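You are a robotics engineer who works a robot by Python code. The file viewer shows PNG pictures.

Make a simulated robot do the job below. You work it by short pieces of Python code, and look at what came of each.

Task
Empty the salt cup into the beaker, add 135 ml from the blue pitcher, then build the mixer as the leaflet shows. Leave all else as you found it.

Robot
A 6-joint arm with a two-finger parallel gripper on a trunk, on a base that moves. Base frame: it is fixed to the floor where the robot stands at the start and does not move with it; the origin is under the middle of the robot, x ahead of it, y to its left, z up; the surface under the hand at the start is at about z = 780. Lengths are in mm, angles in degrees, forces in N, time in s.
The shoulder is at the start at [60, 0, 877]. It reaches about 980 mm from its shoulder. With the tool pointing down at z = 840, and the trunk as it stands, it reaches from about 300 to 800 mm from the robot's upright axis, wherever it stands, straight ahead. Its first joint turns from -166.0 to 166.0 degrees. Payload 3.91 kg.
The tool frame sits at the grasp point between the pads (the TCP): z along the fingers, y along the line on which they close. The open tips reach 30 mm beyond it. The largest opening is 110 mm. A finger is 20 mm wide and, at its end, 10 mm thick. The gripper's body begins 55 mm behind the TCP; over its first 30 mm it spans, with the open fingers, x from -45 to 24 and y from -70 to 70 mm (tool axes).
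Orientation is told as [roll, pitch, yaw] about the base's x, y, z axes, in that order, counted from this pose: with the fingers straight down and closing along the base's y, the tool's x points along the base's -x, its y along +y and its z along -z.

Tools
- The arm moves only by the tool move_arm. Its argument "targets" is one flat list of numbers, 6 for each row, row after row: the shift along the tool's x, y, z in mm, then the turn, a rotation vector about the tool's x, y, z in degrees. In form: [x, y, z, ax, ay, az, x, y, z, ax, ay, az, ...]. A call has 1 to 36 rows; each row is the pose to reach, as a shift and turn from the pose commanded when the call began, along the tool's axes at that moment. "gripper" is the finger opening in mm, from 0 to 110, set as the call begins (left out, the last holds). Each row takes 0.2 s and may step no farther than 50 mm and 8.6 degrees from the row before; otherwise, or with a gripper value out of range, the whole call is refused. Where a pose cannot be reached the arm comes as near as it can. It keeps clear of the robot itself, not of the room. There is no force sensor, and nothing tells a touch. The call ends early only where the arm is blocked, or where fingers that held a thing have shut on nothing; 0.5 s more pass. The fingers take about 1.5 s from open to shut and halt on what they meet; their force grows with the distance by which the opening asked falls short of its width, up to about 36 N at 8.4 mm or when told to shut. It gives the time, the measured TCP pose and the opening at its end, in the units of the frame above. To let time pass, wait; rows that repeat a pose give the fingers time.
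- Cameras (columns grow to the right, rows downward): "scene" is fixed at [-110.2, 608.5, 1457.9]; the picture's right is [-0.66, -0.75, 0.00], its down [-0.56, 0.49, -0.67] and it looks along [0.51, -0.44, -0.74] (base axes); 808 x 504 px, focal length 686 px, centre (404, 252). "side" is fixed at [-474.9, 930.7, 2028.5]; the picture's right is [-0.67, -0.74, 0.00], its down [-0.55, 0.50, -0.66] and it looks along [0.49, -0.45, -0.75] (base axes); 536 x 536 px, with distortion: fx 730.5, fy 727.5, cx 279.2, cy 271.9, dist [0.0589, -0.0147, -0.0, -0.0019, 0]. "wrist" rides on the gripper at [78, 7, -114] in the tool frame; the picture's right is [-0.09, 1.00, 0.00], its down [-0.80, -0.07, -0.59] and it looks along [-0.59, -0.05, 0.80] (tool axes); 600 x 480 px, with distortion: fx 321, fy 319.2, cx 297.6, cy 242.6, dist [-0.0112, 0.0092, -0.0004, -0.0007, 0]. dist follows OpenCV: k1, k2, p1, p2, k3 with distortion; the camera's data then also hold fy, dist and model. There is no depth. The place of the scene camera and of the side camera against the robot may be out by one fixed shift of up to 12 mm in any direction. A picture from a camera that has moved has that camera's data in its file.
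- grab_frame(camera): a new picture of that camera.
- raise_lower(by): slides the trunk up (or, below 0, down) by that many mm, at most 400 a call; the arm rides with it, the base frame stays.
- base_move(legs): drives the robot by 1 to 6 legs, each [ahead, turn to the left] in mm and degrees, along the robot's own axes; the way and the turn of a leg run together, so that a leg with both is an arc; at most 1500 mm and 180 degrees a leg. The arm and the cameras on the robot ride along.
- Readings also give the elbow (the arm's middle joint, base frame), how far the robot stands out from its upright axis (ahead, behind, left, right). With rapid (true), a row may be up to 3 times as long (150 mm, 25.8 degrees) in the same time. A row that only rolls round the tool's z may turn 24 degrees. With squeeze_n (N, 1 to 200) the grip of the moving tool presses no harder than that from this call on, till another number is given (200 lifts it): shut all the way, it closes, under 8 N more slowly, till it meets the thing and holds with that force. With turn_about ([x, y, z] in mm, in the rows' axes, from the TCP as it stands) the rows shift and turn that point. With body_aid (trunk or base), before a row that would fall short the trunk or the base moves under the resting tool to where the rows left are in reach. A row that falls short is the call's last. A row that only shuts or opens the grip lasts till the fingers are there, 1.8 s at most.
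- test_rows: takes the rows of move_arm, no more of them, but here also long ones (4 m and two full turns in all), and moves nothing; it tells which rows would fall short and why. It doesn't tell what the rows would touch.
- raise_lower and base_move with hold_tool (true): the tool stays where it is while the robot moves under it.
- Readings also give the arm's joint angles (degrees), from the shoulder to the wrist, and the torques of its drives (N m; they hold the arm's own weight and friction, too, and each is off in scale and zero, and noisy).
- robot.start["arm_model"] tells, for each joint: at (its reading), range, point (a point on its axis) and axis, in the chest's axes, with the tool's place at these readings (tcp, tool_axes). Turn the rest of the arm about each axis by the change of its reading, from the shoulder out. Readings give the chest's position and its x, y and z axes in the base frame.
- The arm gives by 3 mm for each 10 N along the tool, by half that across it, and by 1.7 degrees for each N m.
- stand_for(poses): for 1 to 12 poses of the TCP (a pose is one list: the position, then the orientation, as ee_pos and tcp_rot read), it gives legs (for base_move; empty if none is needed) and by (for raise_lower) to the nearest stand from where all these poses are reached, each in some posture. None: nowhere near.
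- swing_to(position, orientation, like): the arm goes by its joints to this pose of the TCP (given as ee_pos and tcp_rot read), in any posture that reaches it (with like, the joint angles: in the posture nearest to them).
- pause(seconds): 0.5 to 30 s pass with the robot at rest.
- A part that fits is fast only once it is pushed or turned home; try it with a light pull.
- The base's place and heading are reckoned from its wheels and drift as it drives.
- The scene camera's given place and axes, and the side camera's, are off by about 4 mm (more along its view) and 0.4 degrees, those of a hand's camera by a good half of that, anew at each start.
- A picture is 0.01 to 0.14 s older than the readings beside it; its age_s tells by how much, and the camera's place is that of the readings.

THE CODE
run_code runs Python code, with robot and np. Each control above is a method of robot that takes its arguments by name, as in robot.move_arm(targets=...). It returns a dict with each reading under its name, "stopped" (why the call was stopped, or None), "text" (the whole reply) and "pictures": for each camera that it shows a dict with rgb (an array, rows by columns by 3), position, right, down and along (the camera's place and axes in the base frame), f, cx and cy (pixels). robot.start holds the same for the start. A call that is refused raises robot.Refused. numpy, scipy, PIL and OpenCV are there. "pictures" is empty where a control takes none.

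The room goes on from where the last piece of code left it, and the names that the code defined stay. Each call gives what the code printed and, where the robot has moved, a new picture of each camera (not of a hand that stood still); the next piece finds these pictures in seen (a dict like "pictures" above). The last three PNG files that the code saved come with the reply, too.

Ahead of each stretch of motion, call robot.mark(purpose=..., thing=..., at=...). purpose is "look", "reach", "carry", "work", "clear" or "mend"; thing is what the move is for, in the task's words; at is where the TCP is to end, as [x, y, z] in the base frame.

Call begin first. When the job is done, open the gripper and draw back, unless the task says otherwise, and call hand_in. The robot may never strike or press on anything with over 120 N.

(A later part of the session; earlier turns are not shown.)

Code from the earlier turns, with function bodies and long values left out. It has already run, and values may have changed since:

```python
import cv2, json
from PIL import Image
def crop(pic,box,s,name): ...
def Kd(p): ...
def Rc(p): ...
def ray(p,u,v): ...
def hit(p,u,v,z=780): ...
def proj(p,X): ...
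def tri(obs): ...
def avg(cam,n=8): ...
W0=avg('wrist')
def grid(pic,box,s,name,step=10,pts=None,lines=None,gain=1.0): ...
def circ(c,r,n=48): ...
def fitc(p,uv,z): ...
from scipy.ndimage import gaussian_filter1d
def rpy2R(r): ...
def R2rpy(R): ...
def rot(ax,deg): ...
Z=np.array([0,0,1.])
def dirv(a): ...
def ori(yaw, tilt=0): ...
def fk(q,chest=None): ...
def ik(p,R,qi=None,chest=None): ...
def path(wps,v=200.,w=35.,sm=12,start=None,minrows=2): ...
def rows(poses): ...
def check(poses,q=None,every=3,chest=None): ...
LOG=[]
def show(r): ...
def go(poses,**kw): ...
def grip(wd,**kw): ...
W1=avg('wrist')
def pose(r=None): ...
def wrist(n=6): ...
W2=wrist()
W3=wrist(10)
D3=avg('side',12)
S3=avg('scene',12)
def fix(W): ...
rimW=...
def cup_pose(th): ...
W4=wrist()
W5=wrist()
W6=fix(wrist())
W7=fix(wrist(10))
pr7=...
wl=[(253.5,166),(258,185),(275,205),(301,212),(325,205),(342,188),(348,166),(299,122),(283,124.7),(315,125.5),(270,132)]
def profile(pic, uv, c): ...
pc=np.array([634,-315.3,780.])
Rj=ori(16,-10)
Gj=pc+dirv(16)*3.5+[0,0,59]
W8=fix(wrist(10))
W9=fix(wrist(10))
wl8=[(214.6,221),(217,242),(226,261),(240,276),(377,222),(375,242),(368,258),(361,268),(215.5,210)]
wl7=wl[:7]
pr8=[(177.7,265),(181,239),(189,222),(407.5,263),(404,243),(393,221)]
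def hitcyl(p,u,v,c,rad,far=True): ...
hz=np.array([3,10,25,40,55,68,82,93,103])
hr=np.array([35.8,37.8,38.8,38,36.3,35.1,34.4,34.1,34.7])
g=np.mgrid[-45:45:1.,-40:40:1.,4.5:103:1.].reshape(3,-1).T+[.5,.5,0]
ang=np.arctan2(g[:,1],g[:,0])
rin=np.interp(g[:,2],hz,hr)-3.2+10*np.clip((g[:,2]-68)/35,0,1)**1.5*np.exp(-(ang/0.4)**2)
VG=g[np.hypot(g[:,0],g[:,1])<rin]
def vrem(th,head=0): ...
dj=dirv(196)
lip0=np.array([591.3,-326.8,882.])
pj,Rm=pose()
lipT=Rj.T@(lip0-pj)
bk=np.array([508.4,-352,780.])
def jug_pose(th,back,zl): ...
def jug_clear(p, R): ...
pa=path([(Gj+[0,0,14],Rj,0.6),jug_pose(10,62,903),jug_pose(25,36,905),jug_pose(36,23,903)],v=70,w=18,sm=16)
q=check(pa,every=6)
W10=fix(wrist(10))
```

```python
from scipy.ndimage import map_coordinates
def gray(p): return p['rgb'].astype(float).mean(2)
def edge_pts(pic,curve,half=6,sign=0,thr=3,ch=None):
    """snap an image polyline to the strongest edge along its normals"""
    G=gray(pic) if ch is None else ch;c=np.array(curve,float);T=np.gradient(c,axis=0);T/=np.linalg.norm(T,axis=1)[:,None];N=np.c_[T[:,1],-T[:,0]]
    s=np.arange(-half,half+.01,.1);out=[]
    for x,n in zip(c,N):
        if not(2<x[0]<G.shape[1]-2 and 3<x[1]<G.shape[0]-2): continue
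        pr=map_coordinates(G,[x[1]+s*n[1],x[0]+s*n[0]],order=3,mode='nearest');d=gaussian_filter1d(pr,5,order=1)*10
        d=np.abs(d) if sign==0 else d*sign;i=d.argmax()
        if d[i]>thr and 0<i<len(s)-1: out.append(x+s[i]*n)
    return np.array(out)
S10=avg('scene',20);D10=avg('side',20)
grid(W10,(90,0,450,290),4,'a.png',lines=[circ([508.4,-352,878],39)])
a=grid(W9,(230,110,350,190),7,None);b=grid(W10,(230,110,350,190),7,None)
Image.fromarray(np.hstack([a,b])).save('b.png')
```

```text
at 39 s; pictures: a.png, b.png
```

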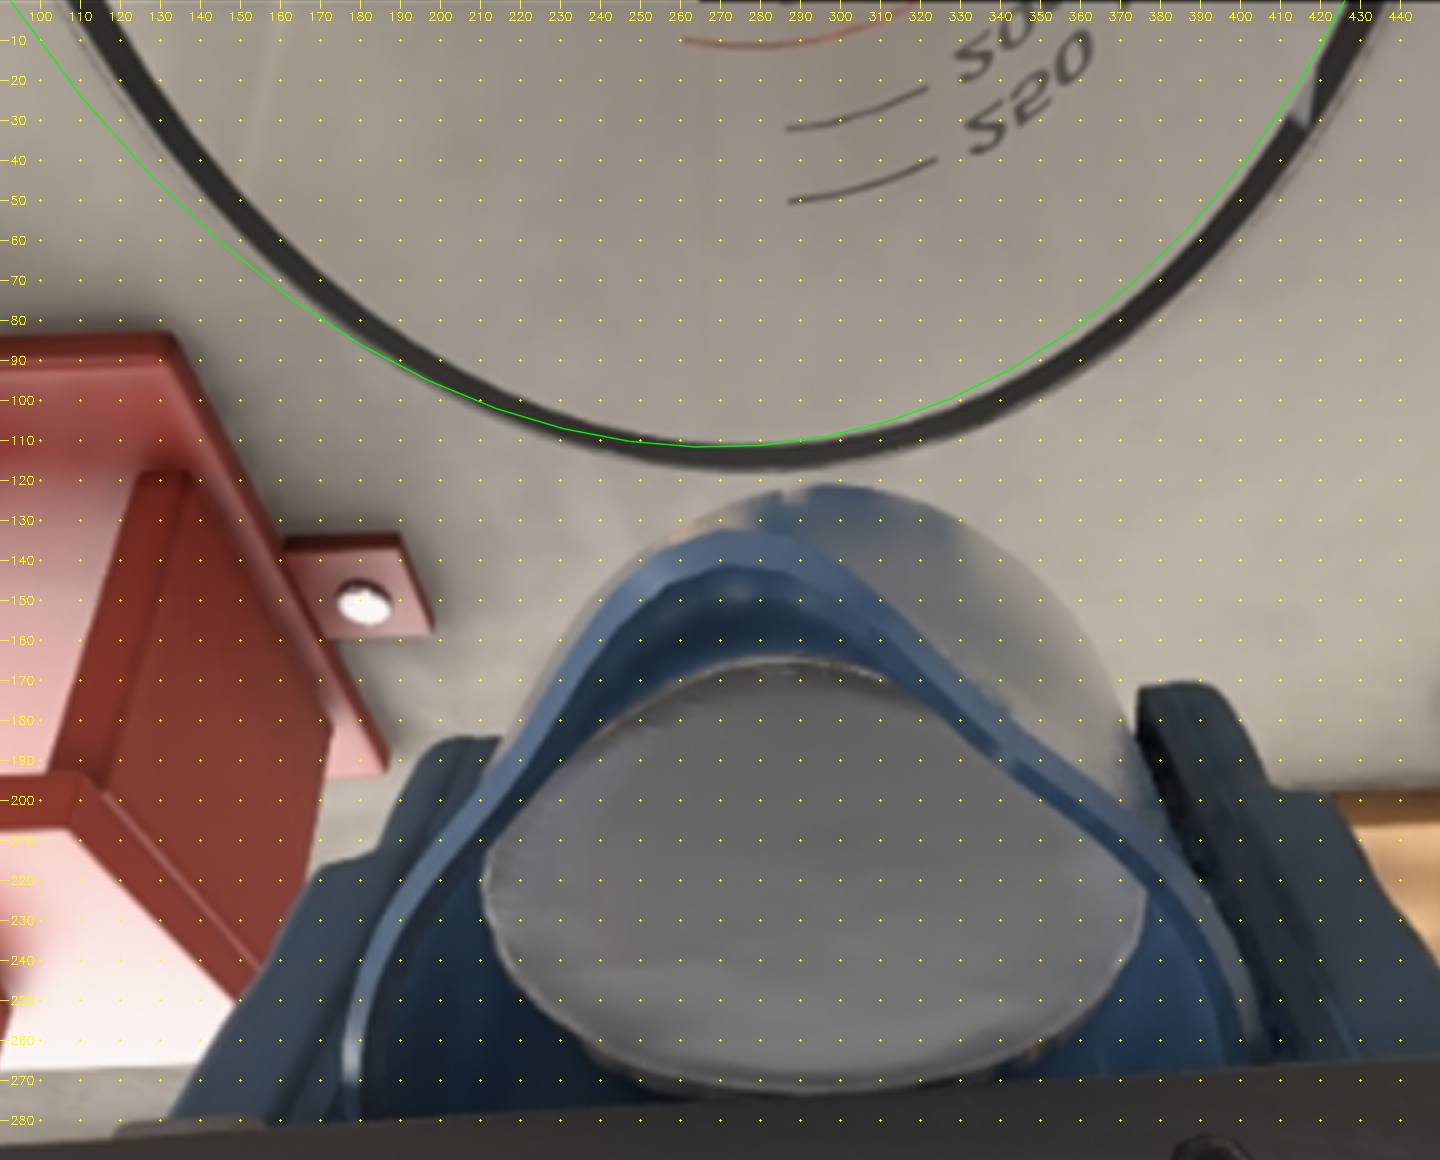

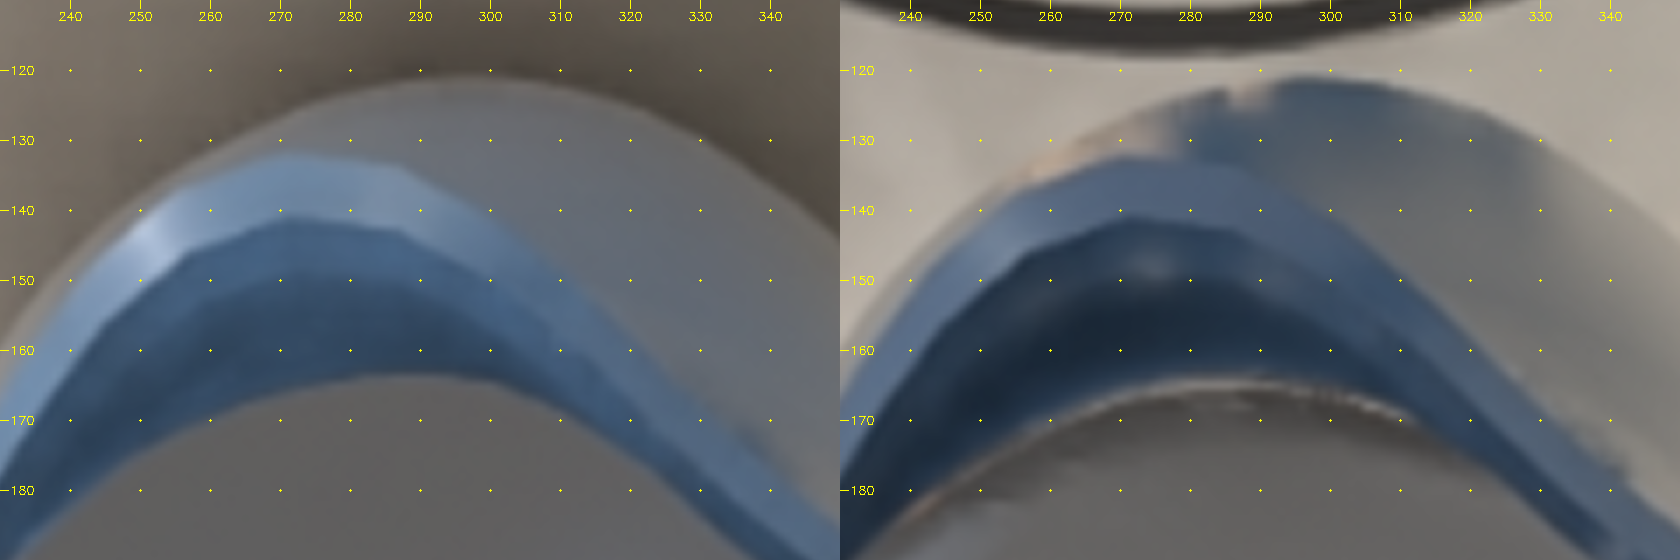

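```python
r10=[(106,2),(125,31),(150,60),(180,85),(220,107.5),(275,118),(330,108.5),(370,87),(400,59),(418,34),(436,2)]
for z in(874,876,878,880): print(z,fitc(W10,r10,z),fitc(W3,rimW,z))
print(tri([(W10,324,40),(W3,241,124.7)]),tri([(W10,322,22),(W3,242,109.8)]))
print(hitcyl(W10,280,11.5,np.array([509,-349.5]),39.3))
```

```text
874 (array([ 512.7, -348.5,   40.2]), np.float64(0.16)) (array([ 508.3, -345.7,   40.5]), np.float64(0.31))
876 (array([ 511.9, -348.6,   39.3]), np.float64(0.16)) (array([ 508.4, -348.7,   39.8]), np.float64(0.31))
878 (array([ 511.1, -348.8,   38.4]), np.float64(0.16)) (array([ 508.4, -351.6,   39. ]), np.float64(0.3))
880 (array([ 510.3, -348.9,   37.5]), np.float64(0.15)) (array([ 508.5, -354.6,   38.3]), np.float64(0.29))
(array([ 539.9, -326.4,  842.5]), [array([-0.3, -4.4]), array([-1.6,  1.3])]) (array([ 539.6, -326.4,  830.6]), [array([-0.4, -5.7]), array([-2.1,  1.6])])
(array([ 547.3, -340.8,  817.1]), np.float64(12.8))
at 39 s; pictures: none, as the robot has not moved
```

```python
bk=np.array([510.5,-349.3,780.])
robot.mark(purpose='work',thing='blue pitcher',at=list(jug_pose(59,15,893)[0]))
pa=path([(*jug_pose(44,17,898),1.6),jug_pose(50,16,895),jug_pose(59,15,893)],v=40,w=4,sm=12)
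r=go(pa)
r=robot.pause(seconds=1.0)
S11=avg('scene',16);D11=avg('side',16);W11=fix(wrist(4))
a=grid(S11,(540,0,640,80),9,None);b=grid(D11,(350,80,430,160),9,None)
Image.fromarray(np.hstack([a,b])).save('a.png')
```

```text
t 45.1 pos [587.4, -330.1, 911.7] rot [-0.1, -48.8, 16.0] w 77.6 err [ 1.4 -1.3  0.8] [-0.1  0.2 -0.1] stop None
   q [44.5, 24.9, 0.0, 99.4, 62.9, 47.3, -102.2] tq [-0.72, -20.56, 0.4, -9.67, 1.17, 0.22, -0.04] chest [1.3, -0.2, 877.3]
at 51 s; pictures: scene, wrist, side, a.png
```

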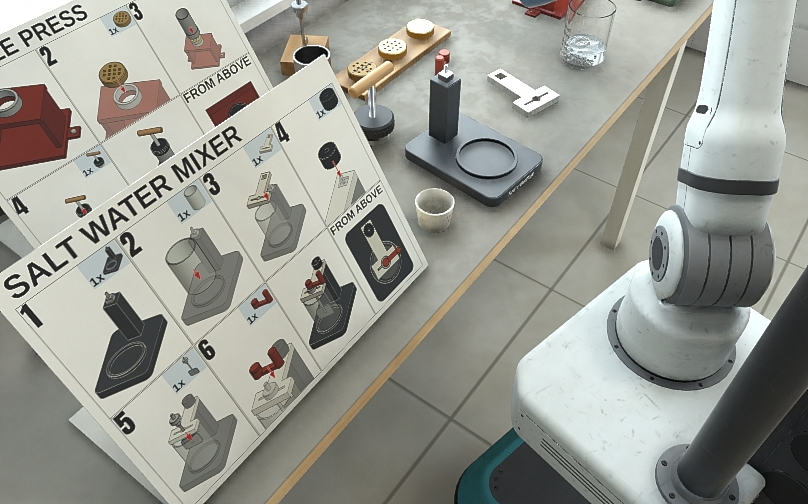

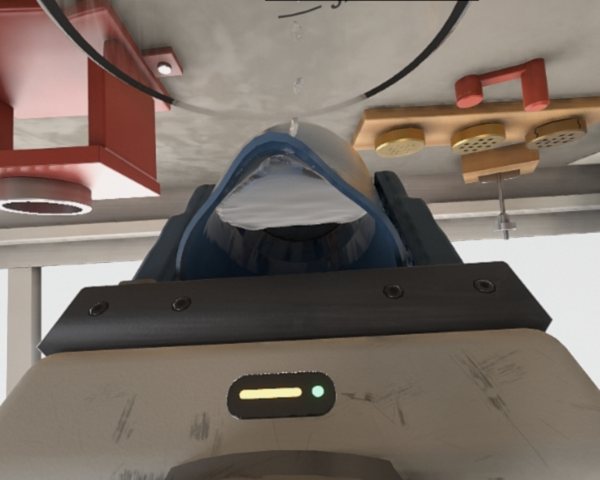

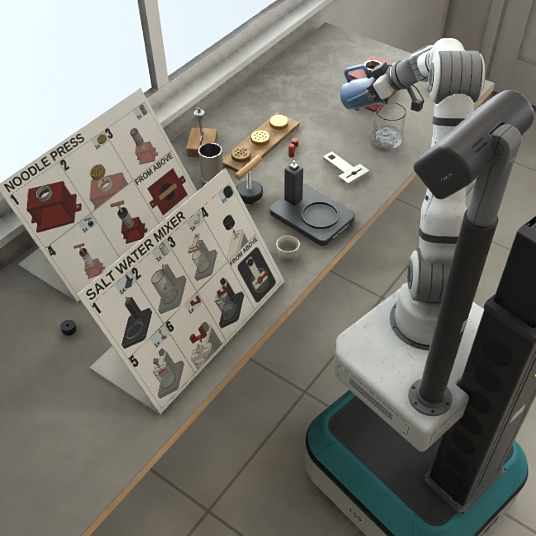

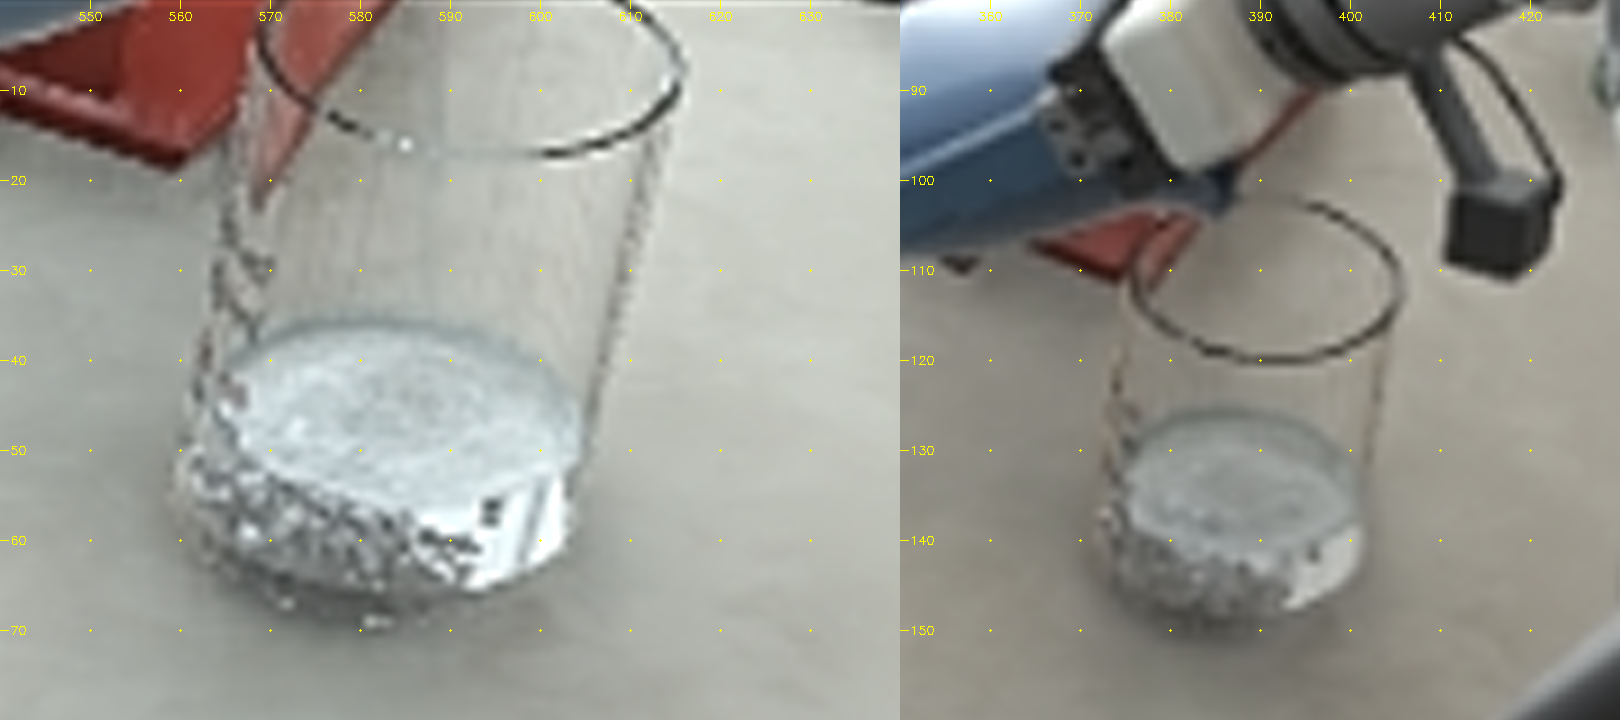

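```python
c10=np.array([511.7,-348.6])
for ml,(u,v) in zip((135,200,250),[(288,11),(288,32.2),(288,50.2)]): print(ml,hitcyl(W10,u,v,c10,39.2))
r10i=[(114,2),(150,50),(180,77.5),(275,110.5),(370,78.5),(400,50),(428,2)]
print(fitc(W10,r10i,876.3))
def level(pic,ref,z0=783,guess=802,name=None,box=None):
    c=ref['c'];far=np.degrees(np.arctan2(*(c[:2]-pic['position'][:2])[::-1]))
    arc=lambda z,a0,a1:np.array([np.r_[c[:2],z]+c[2]*dirv(a) for a in np.linspace(a0,a1,25)])
    e=edge_pts(pic,proj(pic,arc(guess,far-50,far+35)),half=3,thr=1,ch=pic['rgb'][...,0].astype(float),sign=ref['sign'])
    zs=[hitcyl(pic,u,v,c,c[2])[0][2] for u,v in e]
    return np.median(zs),np.std(zs),e
refs={}
for nm,pic,c0 in(('S',S3,[500.8,-349.6,36.6]),('D',D3,[499,-347,36.6])):
    c=np.array(c0,float)
    for it in range(3):
        e=edge_pts(pic,proj(pic,circ([c[0],c[1],783],c[2],60)),half=2,thr=6);c,_=fitc(pic,e,783)
    refs[nm]={'c':c,'sign':1};print(nm,c,_,len(e))
ims=[]
for nm,pic,box in(('S',S11,(550,20,620,80)),('D',D11,(355,100,425,160))):
    z,sd,e=level(pic,refs[nm]);print(nm,z-783,sd,len(e));c=refs[nm]['c']
    ims.append(grid(pic,box,12,None,pts=e,lines=[circ([c[0],c[1],z],c[2])]))
Image.fromarray(np.hstack(ims)).save('a.png')
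```

```text
135 (array([ 549.2, -337. ,  811.7]), np.float64(17.2))
200 (array([ 549.3, -337.4,  827.3]), np.float64(16.6))
250 (array([ 549.4, -337.7,  839.3]), np.float64(16.1))
(array([ 510.5, -348.8,   37.6]), np.float64(0.34))
S [ 500.4 -349.1   35.8] 2.22 61
D [ 500.3 -346.8   36. ] 3.93 61
S 15.391654627985417 0.725927838685123 25
D 17.003402924914553 2.19661603926973 25
at 51 s; pictures: a.png
```

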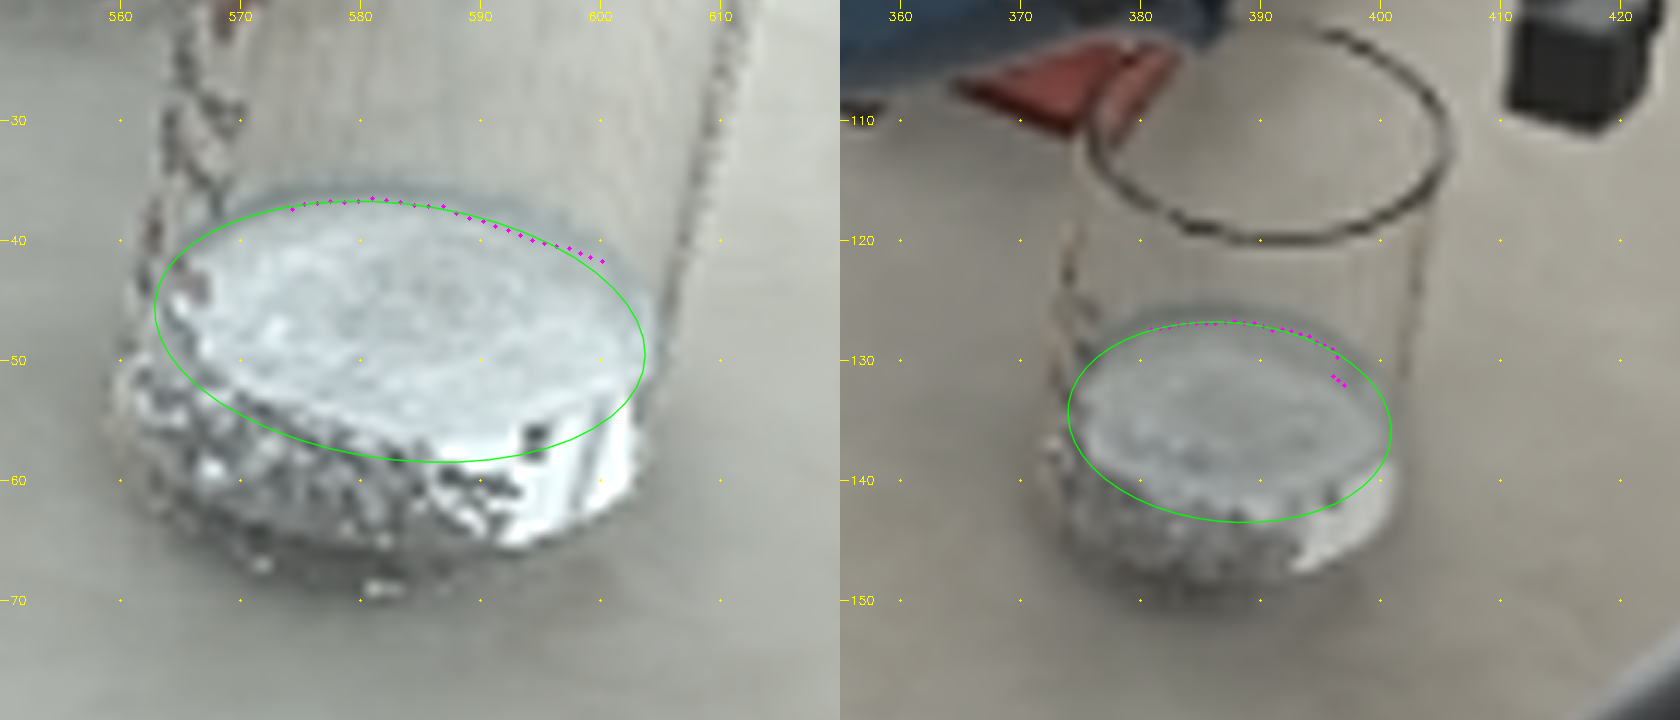

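```python
def lev(S,D,guess):
    ims=[]
    for nm,pic,box in(('S',S,(550,15,620,75)),('D',D,(355,100,425,160))):
        ref=refs[nm];c=ref['c'];far=np.degrees(np.arctan2(*(c[:2]-pic['position'][:2])[::-1]))
        arc=np.array([np.r_[c[:2],783+guess]+c[2]*dirv(a) for a in np.linspace(far-50,far+30,25)])
        e=edge_pts(pic,proj(pic,arc),half=2.5,thr=0.5,ch=pic['rgb'][...,0].astype(float),sign=-1)
        zs=np.array([hitcyl(pic,u,v,c,c[2])[0][2] for u,v in e]);z=np.median(zs)
        print(nm,round(z-783,2),zs.std().round(2),len(e),'ml',round((z-783)/0.24))
        ims.append(grid(pic,box,12,None,pts=e))
    Image.fromarray(np.hstack(ims)).save('a.png')
lev(S11,D11,19.5)
S12=avg('scene',6);D12=avg('side',6);lev(S12,D12,19.5)
r=go(path([jug_pose(65,14.5,892)],v=40,w=3,sm=10))
r=robot.pause(seconds=4.0)
S13=avg('scene',12);D13=avg('side',12);lev(S13,D13,29)
```

```text
S 19.89 0.89 25 ml 83
D 22.95 0.49 25 ml 96
S 23.01 1.99 25 ml 96
D 24.57 0.31 25 ml 102
t 57.9 pos [584.1, -329.7, 916.7] rot [-0.2, -54.9, 16.1] w 77.6 err [ 0.7 -0.1  0.3] [-0.1  0.1 -0.1] stop None
   q [46.0, 24.7, 0.0, 101.8, 72.1, 49.3, -110.9] tq [0.06, -19.77, 0.37, -9.39, 1.22, 0.62, 0.01] chest [1.3, -0.2, 877.3]
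S 32.86 0.33 24 ml 137
D 34.91 0.44 25 ml 145
at 65 s; pictures: scene, wrist, side, a.png
```

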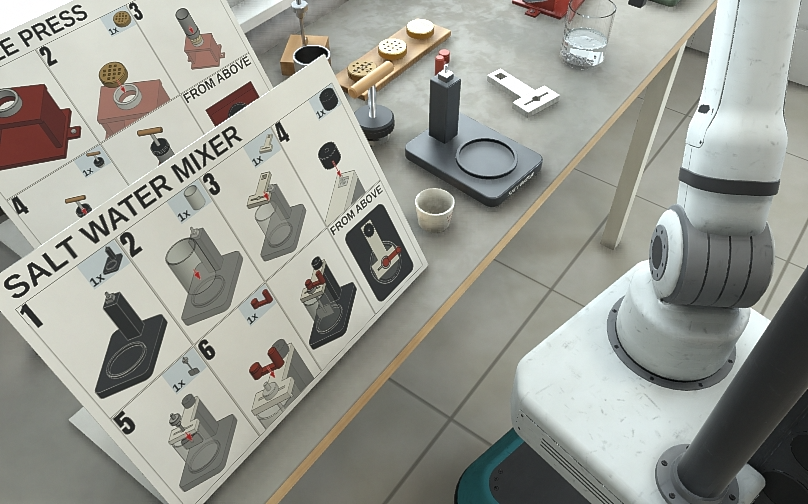

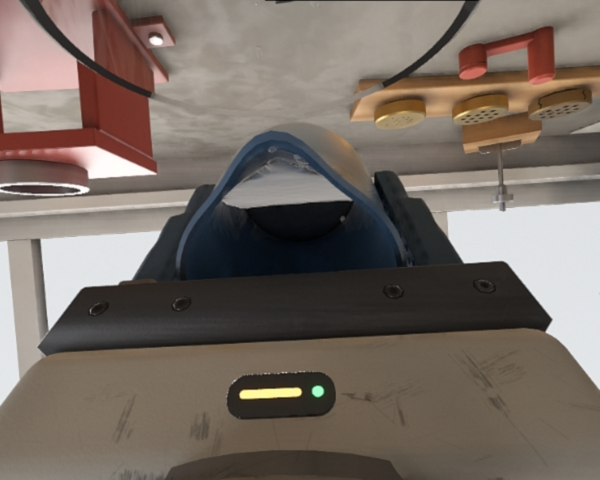

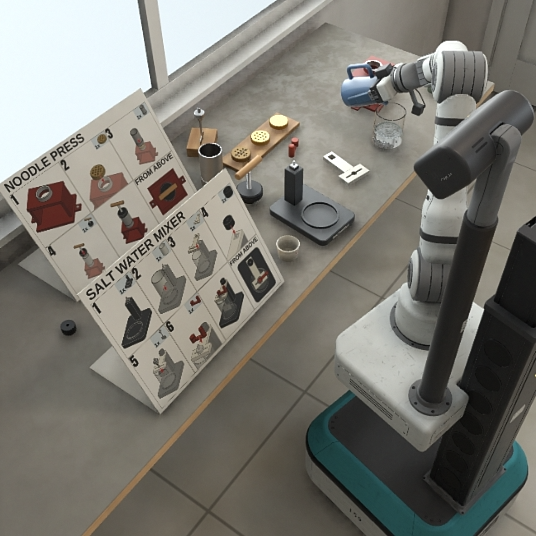

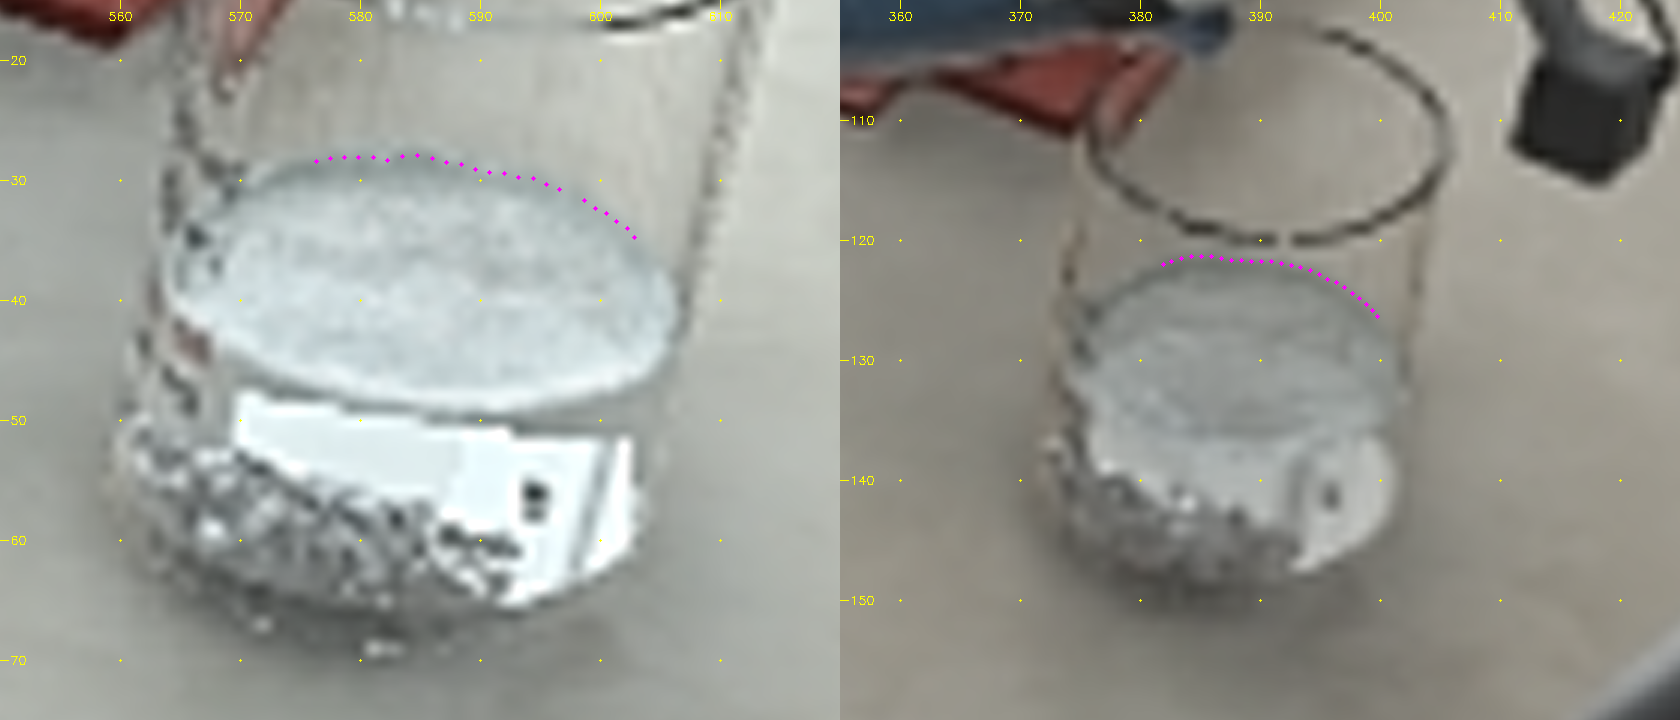

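```python
robot.mark(purpose='carry',thing='blue pitcher',at=list(Gj))
r=go(path([jug_pose(50,16,896),jug_pose(38,22,902),jug_pose(24,36,906)],v=70,w=20,sm=14))
S14=avg('scene',12);D14=avg('side',12);lev(S14,D14,33)
W14=fix(wrist(8))
grid(W14,(170,0,410,130),6,'b.png')
```

```text
t 68.0 pos [605.5, -325.2, 883.5] rot [0.2, -14.2, 15.7] w 77.6 err [ 0.4 -1.8 -0.9] [ 0.2 -0.1 -0.3] stop None
   q [34.3, 32.4, 0.0, 80.8, 12.9, 58.4, -56.1] tq [-0.02, -21.51, 0.13, -9.47, 0.28, -0.35, -0.07] chest [1.3, -0.1, 877.3]
S 32.61 0.34 25 ml 136
D 33.98 1.85 25 ml 142
at 68 s; pictures: scene, wrist, side, a.png, b.png
```

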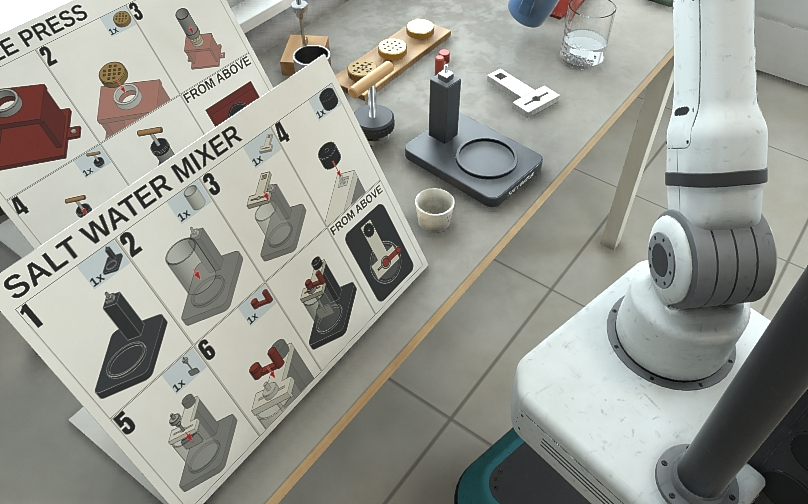

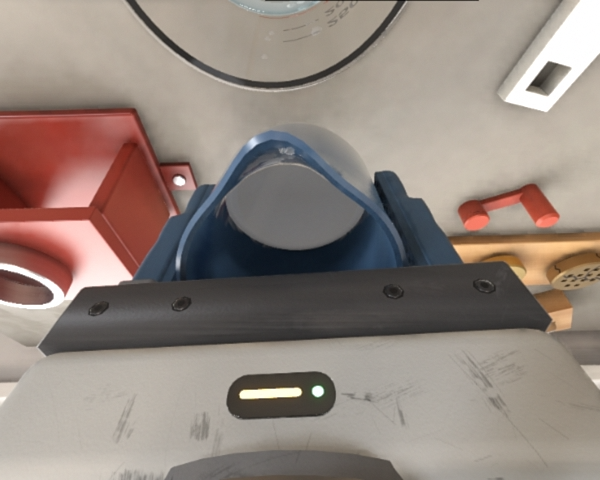

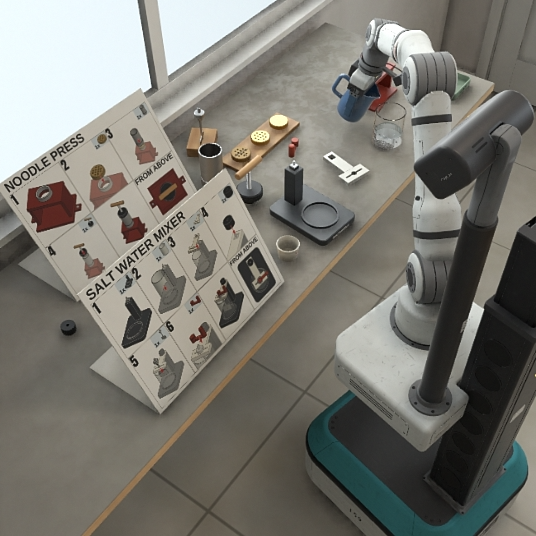

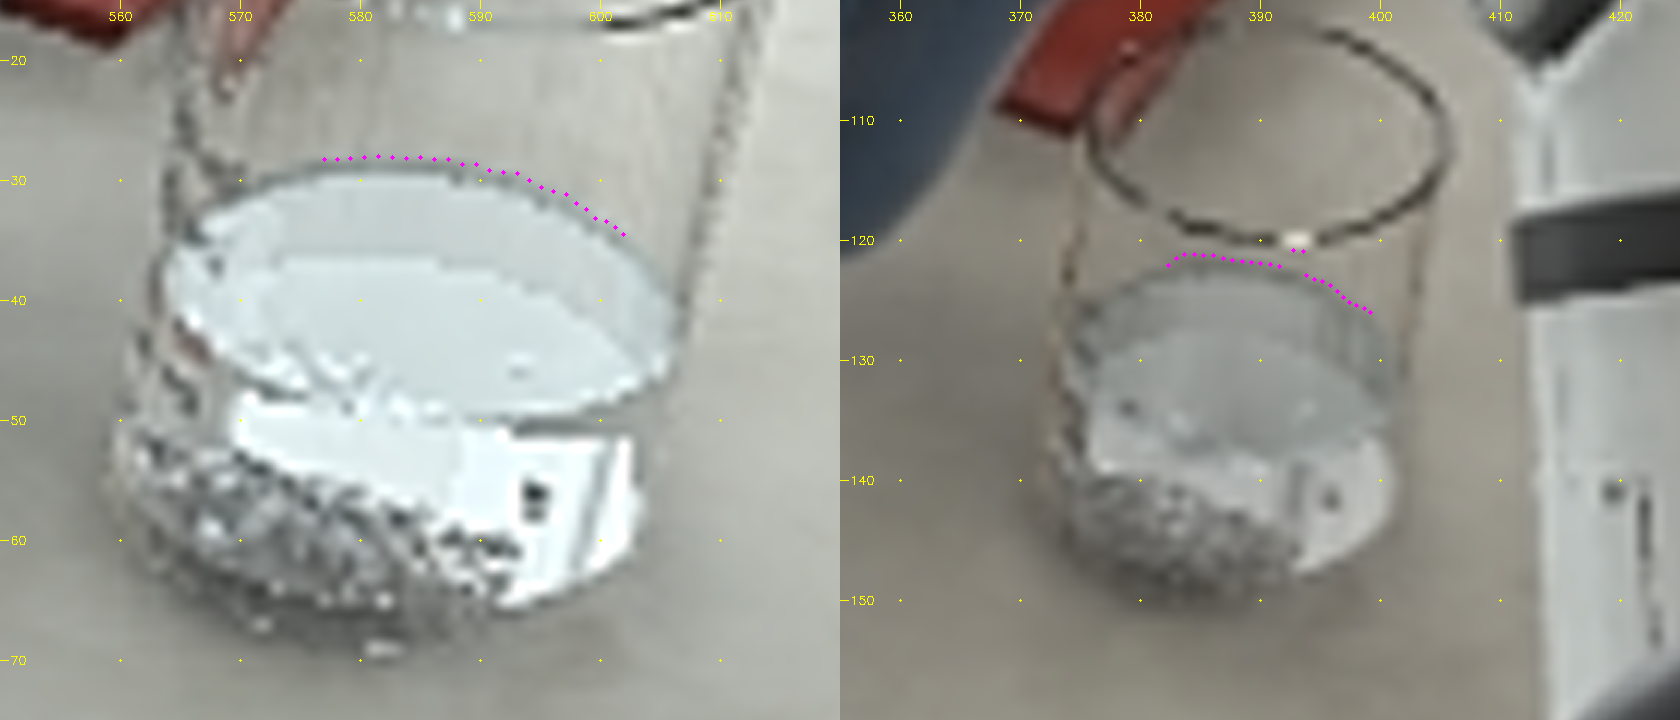

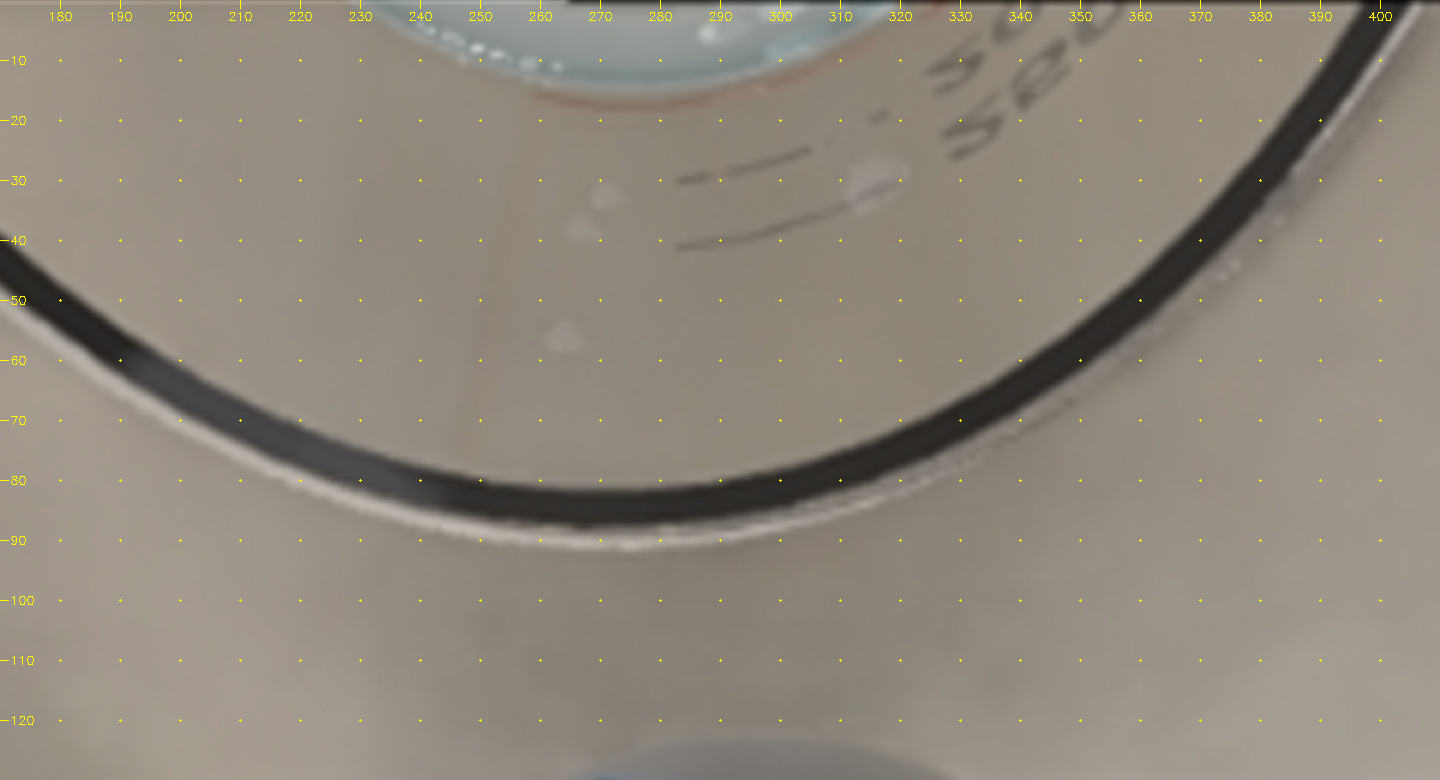

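```python
def jug_local(X,W):
    p,R=W['pose'];return (np.atleast_2d(X)-p)@R@Rm.T+pj-pc
def waterline(W,zw):
    p,R=W['pose'];out=[]
    for a in range(0,361,6):
        hs=np.linspace(3,103,201);L=np.array([pc+dirv(a)*(np.interp(h,hz,hr)-3.2)+[0,0,h] for h in hs])
        X=(L-pj)@Rm@R.T+p;i=np.abs(X[:,2]-zw).argmin();out.append(X[i])
    return np.array(out)
def vol(W,zw):
    p,R=W['pose'];L=pc+VG[:,:1]*dj+VG[:,1:2]*np.cross(Z,dj)+VG[:,2:]*Z
    return (((L-pj)@Rm@R.T+p)[:,2]<zw).sum()/1000
for zw in(848,854,860): print(zw,vol(W14,zw))
grid(W14,(200,130,400,280),7,'a.png',lines=[waterline(W14,z) for z in(848,854,860)])
print(vol(W9,841))
```

```text
848 59.535
854 84.712
860 109.924
212.512
at 68 s; pictures: a.png
```

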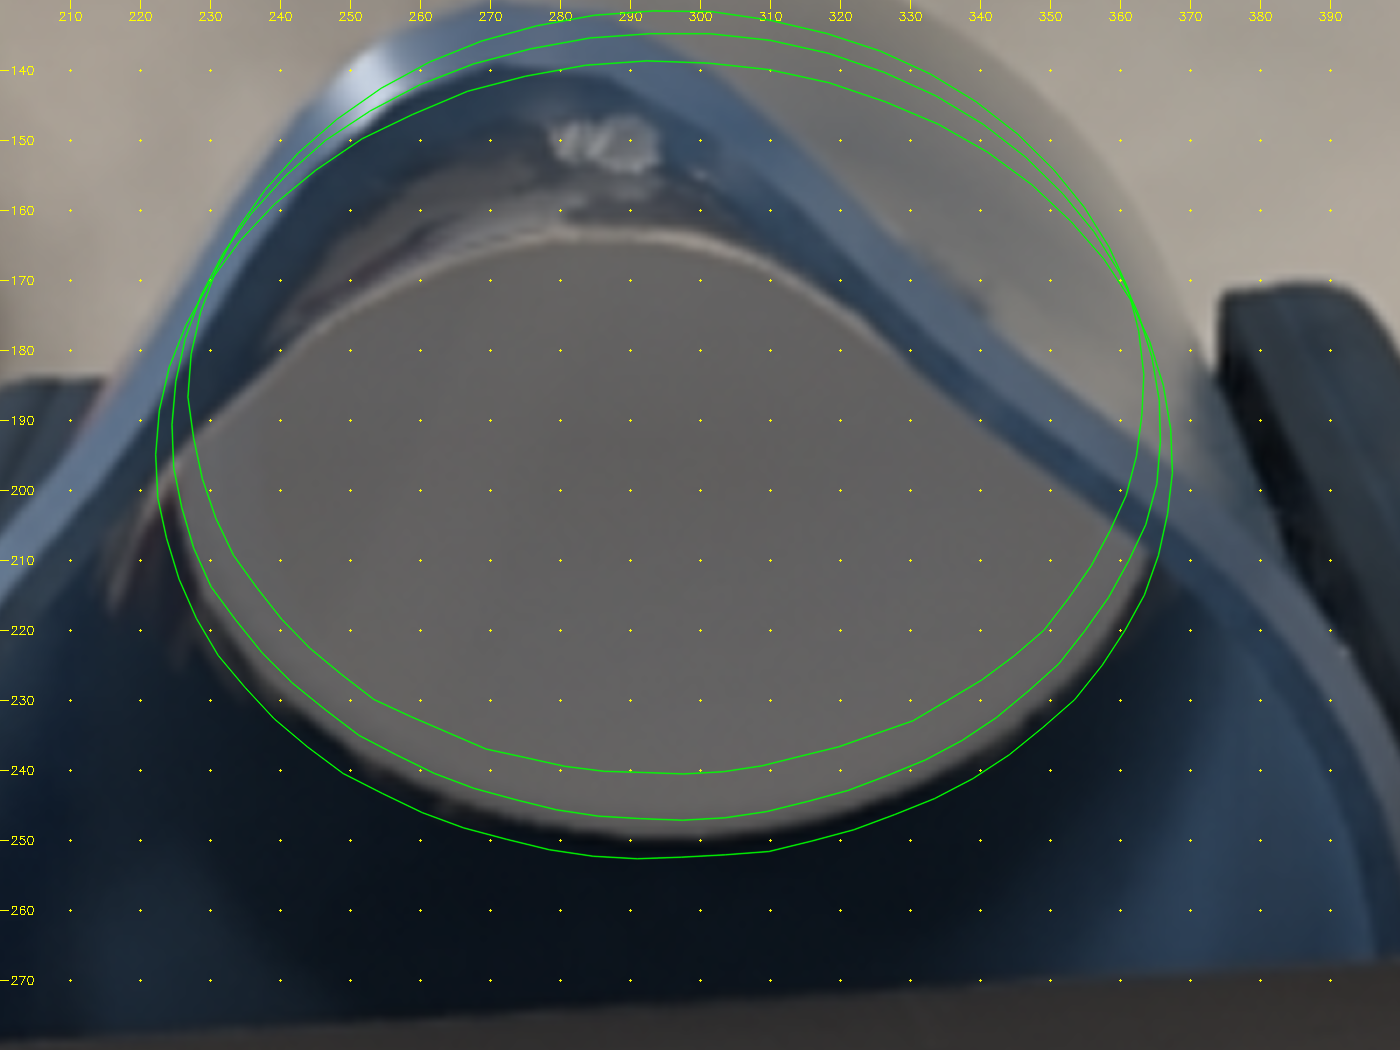

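```python
r=go(path([jug_pose(10,62,903),(Gj+[0,0,14],Rj),(Gj+[0,0,-0.5],Rj,0.4)],v=80,w=22,sm=14))
r=grip(102)
W15=fix(wrist(8))
```

```text
t 70.7 pos [639.8, -315.1, 838.0] rot [0.0, 10.0, 15.8] w 77.6 err [ 2.4 -0.8 -0.5] [-0.   0.  -0.2] stop None
   q [26.5, 47.5, 0.0, 60.5, -6.9, 79.3, -40.6] tq [-0.03, -25.93, 0.41, -9.63, -0.25, 0.29, -0.01] chest [1.5, -0.2, 877.3]
t 71.9 pos [638.3, -313.1, 837.5] rot [0.0, 10.0, 15.8] w 101.6 err [ 0.9  1.2 -1. ] [-0.   0.  -0.2] stop None
   q [26.5, 47.5, 0.0, 60.6, -6.9, 79.3, -40.6] tq [-0.22, -23.2, 0.38, -8.73, -0.18, 0.13, -0.02] chest [1.2, -0.1, 877.4]
at 72 s; pictures: scene, wrist, side
```

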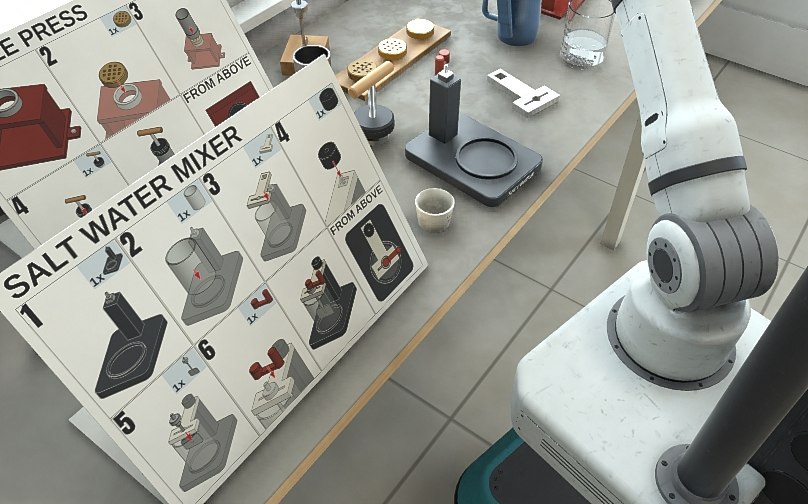

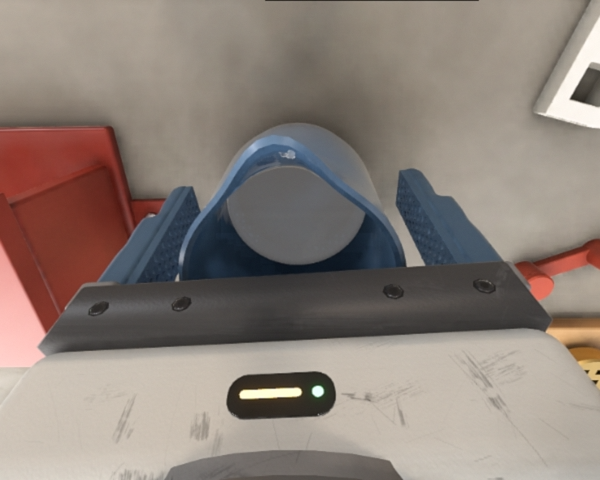

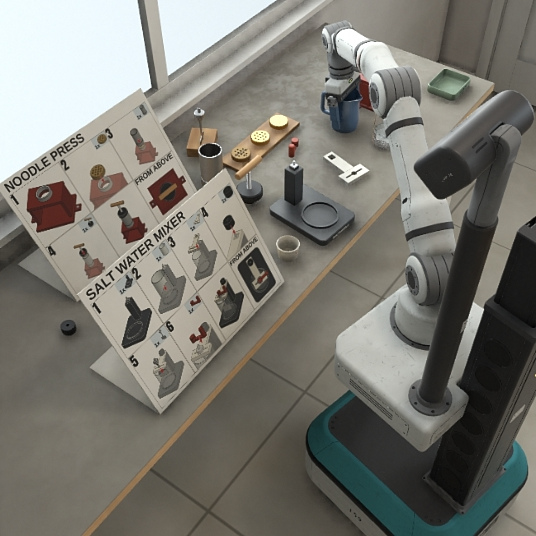

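```python
V={'W0':W0,'W1':W1,'W2':W2,'W3':W3,'W4':W4,'W5':W5,'W6':W6,'W7':W7,'W8':W8,'W10':W10,'W11':W11,'W14':W14,'W15':W15,'S':S3,'D':D3}
def sheet(items,name,h=10,s=12,cols=7,gain=1.0):
    T=[]
    for lab,vn,u,v in items:
        M=np.array([[s,0,-(u-h)*s],[0,s,-(v-h)*s]],float)
        im=cv2.warpAffine(V[vn]['rgb'],M,(2*h*s,2*h*s),flags=cv2.INTER_CUBIC).astype(float)
        lo,hi=np.percentile(im,1),np.percentile(im,99.5);im=np.ascontiguousarray(np.clip((im-lo)/(hi-lo+1)*230+10,0,255).astype(np.uint8))
        c=h*s
        for k in range(-h+2,h,2):
            cv2.circle(im,(c+k*s,c),1,(0,255,0),-1);cv2.circle(im,(c,c+k*s),1,(0,255,0),-1)
        cv2.circle(im,(c,c),3,(255,0,255),-1)
        cv2.putText(im,f'{lab} {vn} {u:.1f},{v:.1f}',(3,14),0,0.5,(0,0,0),3);cv2.putText(im,f'{lab} {vn} {u:.1f},{v:.1f}',(3,14),0,0.5,(255,255,0),1)
        im[:,-2:]=0;im[-2:]=0;T.append(im)
    while len(T)%cols: T.append(T[0]*0)
    Image.fromarray(np.vstack([np.hstack(T[i:i+cols]) for i in range(0,len(T),cols)])).save(name)
OB=[('A1','W0',40,254),('A1','W5',109,46),('A1','W7',458,97),('A1','W8',543,115),('A1','W10',504,76),('A1','W14',505,101),('A1','S',500,67.5),
('A2','W0',62,253),('A2','W5',128,91),('A2','W7',496,104),('A2','W10',547,87),('A2','W14',548,111),('A2','S',486.5,75),('A2','W3',233.5,173.3),
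('A3','W0',46,201),('A3','W5',236,107),('A3','S',513,102),('A4','W0',31,175),('A4','W5',279,102),('A4','S',528,113),
('bolt','W7',203.5,177),('bolt','W8',152,221),('bolt','W10',181,151),('bolt','W11',164,68),('bolt','W14',178,182),
('tab','W7',217.5,188),('tab','W10',198.5,158),('tab','W11',182,74),('tab','W14',195,189),
('hub','W3',163,186),('hub','W5',28,123),('hub','W7',470,216),('hub','W10',469,187),('hub','W11',470,101),('hub','W14',476,221),('hub','S',444,51.7),
('hdl','W3',188.5,209.5),('hdl','W5',75,168),('hdl','W7',531,203),('hdl','W10',536,188),('hdl','W11',538,106),('hdl','W14',547,220),('hdl','S',439,56.5),
('brd1','W7',376.5,254),('brd1','W11',361,120),('brd1','S',451,30),('brd2','W5',136,262),('brd2','W6',54,200),('brd2','S',358,93)]
sheet(OB,'a.png')
print(robot.grab_frame(camera='wrist')['pictures']['wrist']['position'],W15['position'],W9['position'],W8['position'])
for r in LOG: print(np.array(r['ee_pos'])-fk(np.array(r['joint angles']),np.array(r['chest position']))[0], (lambda p,R:R.T@(r['pictures']['wrist']['position']-p))(*pose(r)) if 'wrist' in r['pictures'] else '')
```

```text
[ 582.1 -324.1  962.6] [ 581.  -320.5  962.8] [ 580.3 -321.7  962.3] [ 580.4 -321.6  962.6]
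[-1.9  0.4 -0.6] 
[-0.7 -0.7 -1. ] 
[-1.  -0.2 -0.7] 
[-1.9 -0.7 -1.9] 
[-1.  -0.1 -1.7] 
[-2.4 -0.2 -0.7] 
[-0.8  0.3 -0.2] 
[-0.7  0.2  0.2] 
[-1.4 -0.4 -1.8] 
[-0.6  0.8 -0.9] 
[-1.5  1.2 -2.1] 
[-1.6  0.6 -2. ] 
[-1.4  0.  -1.9] 
[ 0.  -0.9 -0.4] 
[-0.7 -0.3 -0.8] 
[-0.6 -0.7 -1.7] 
[-0.1  0.5 -1.6] 
[-0.9  2.2 -1.6]
at 72 s; pictures: a.png
```

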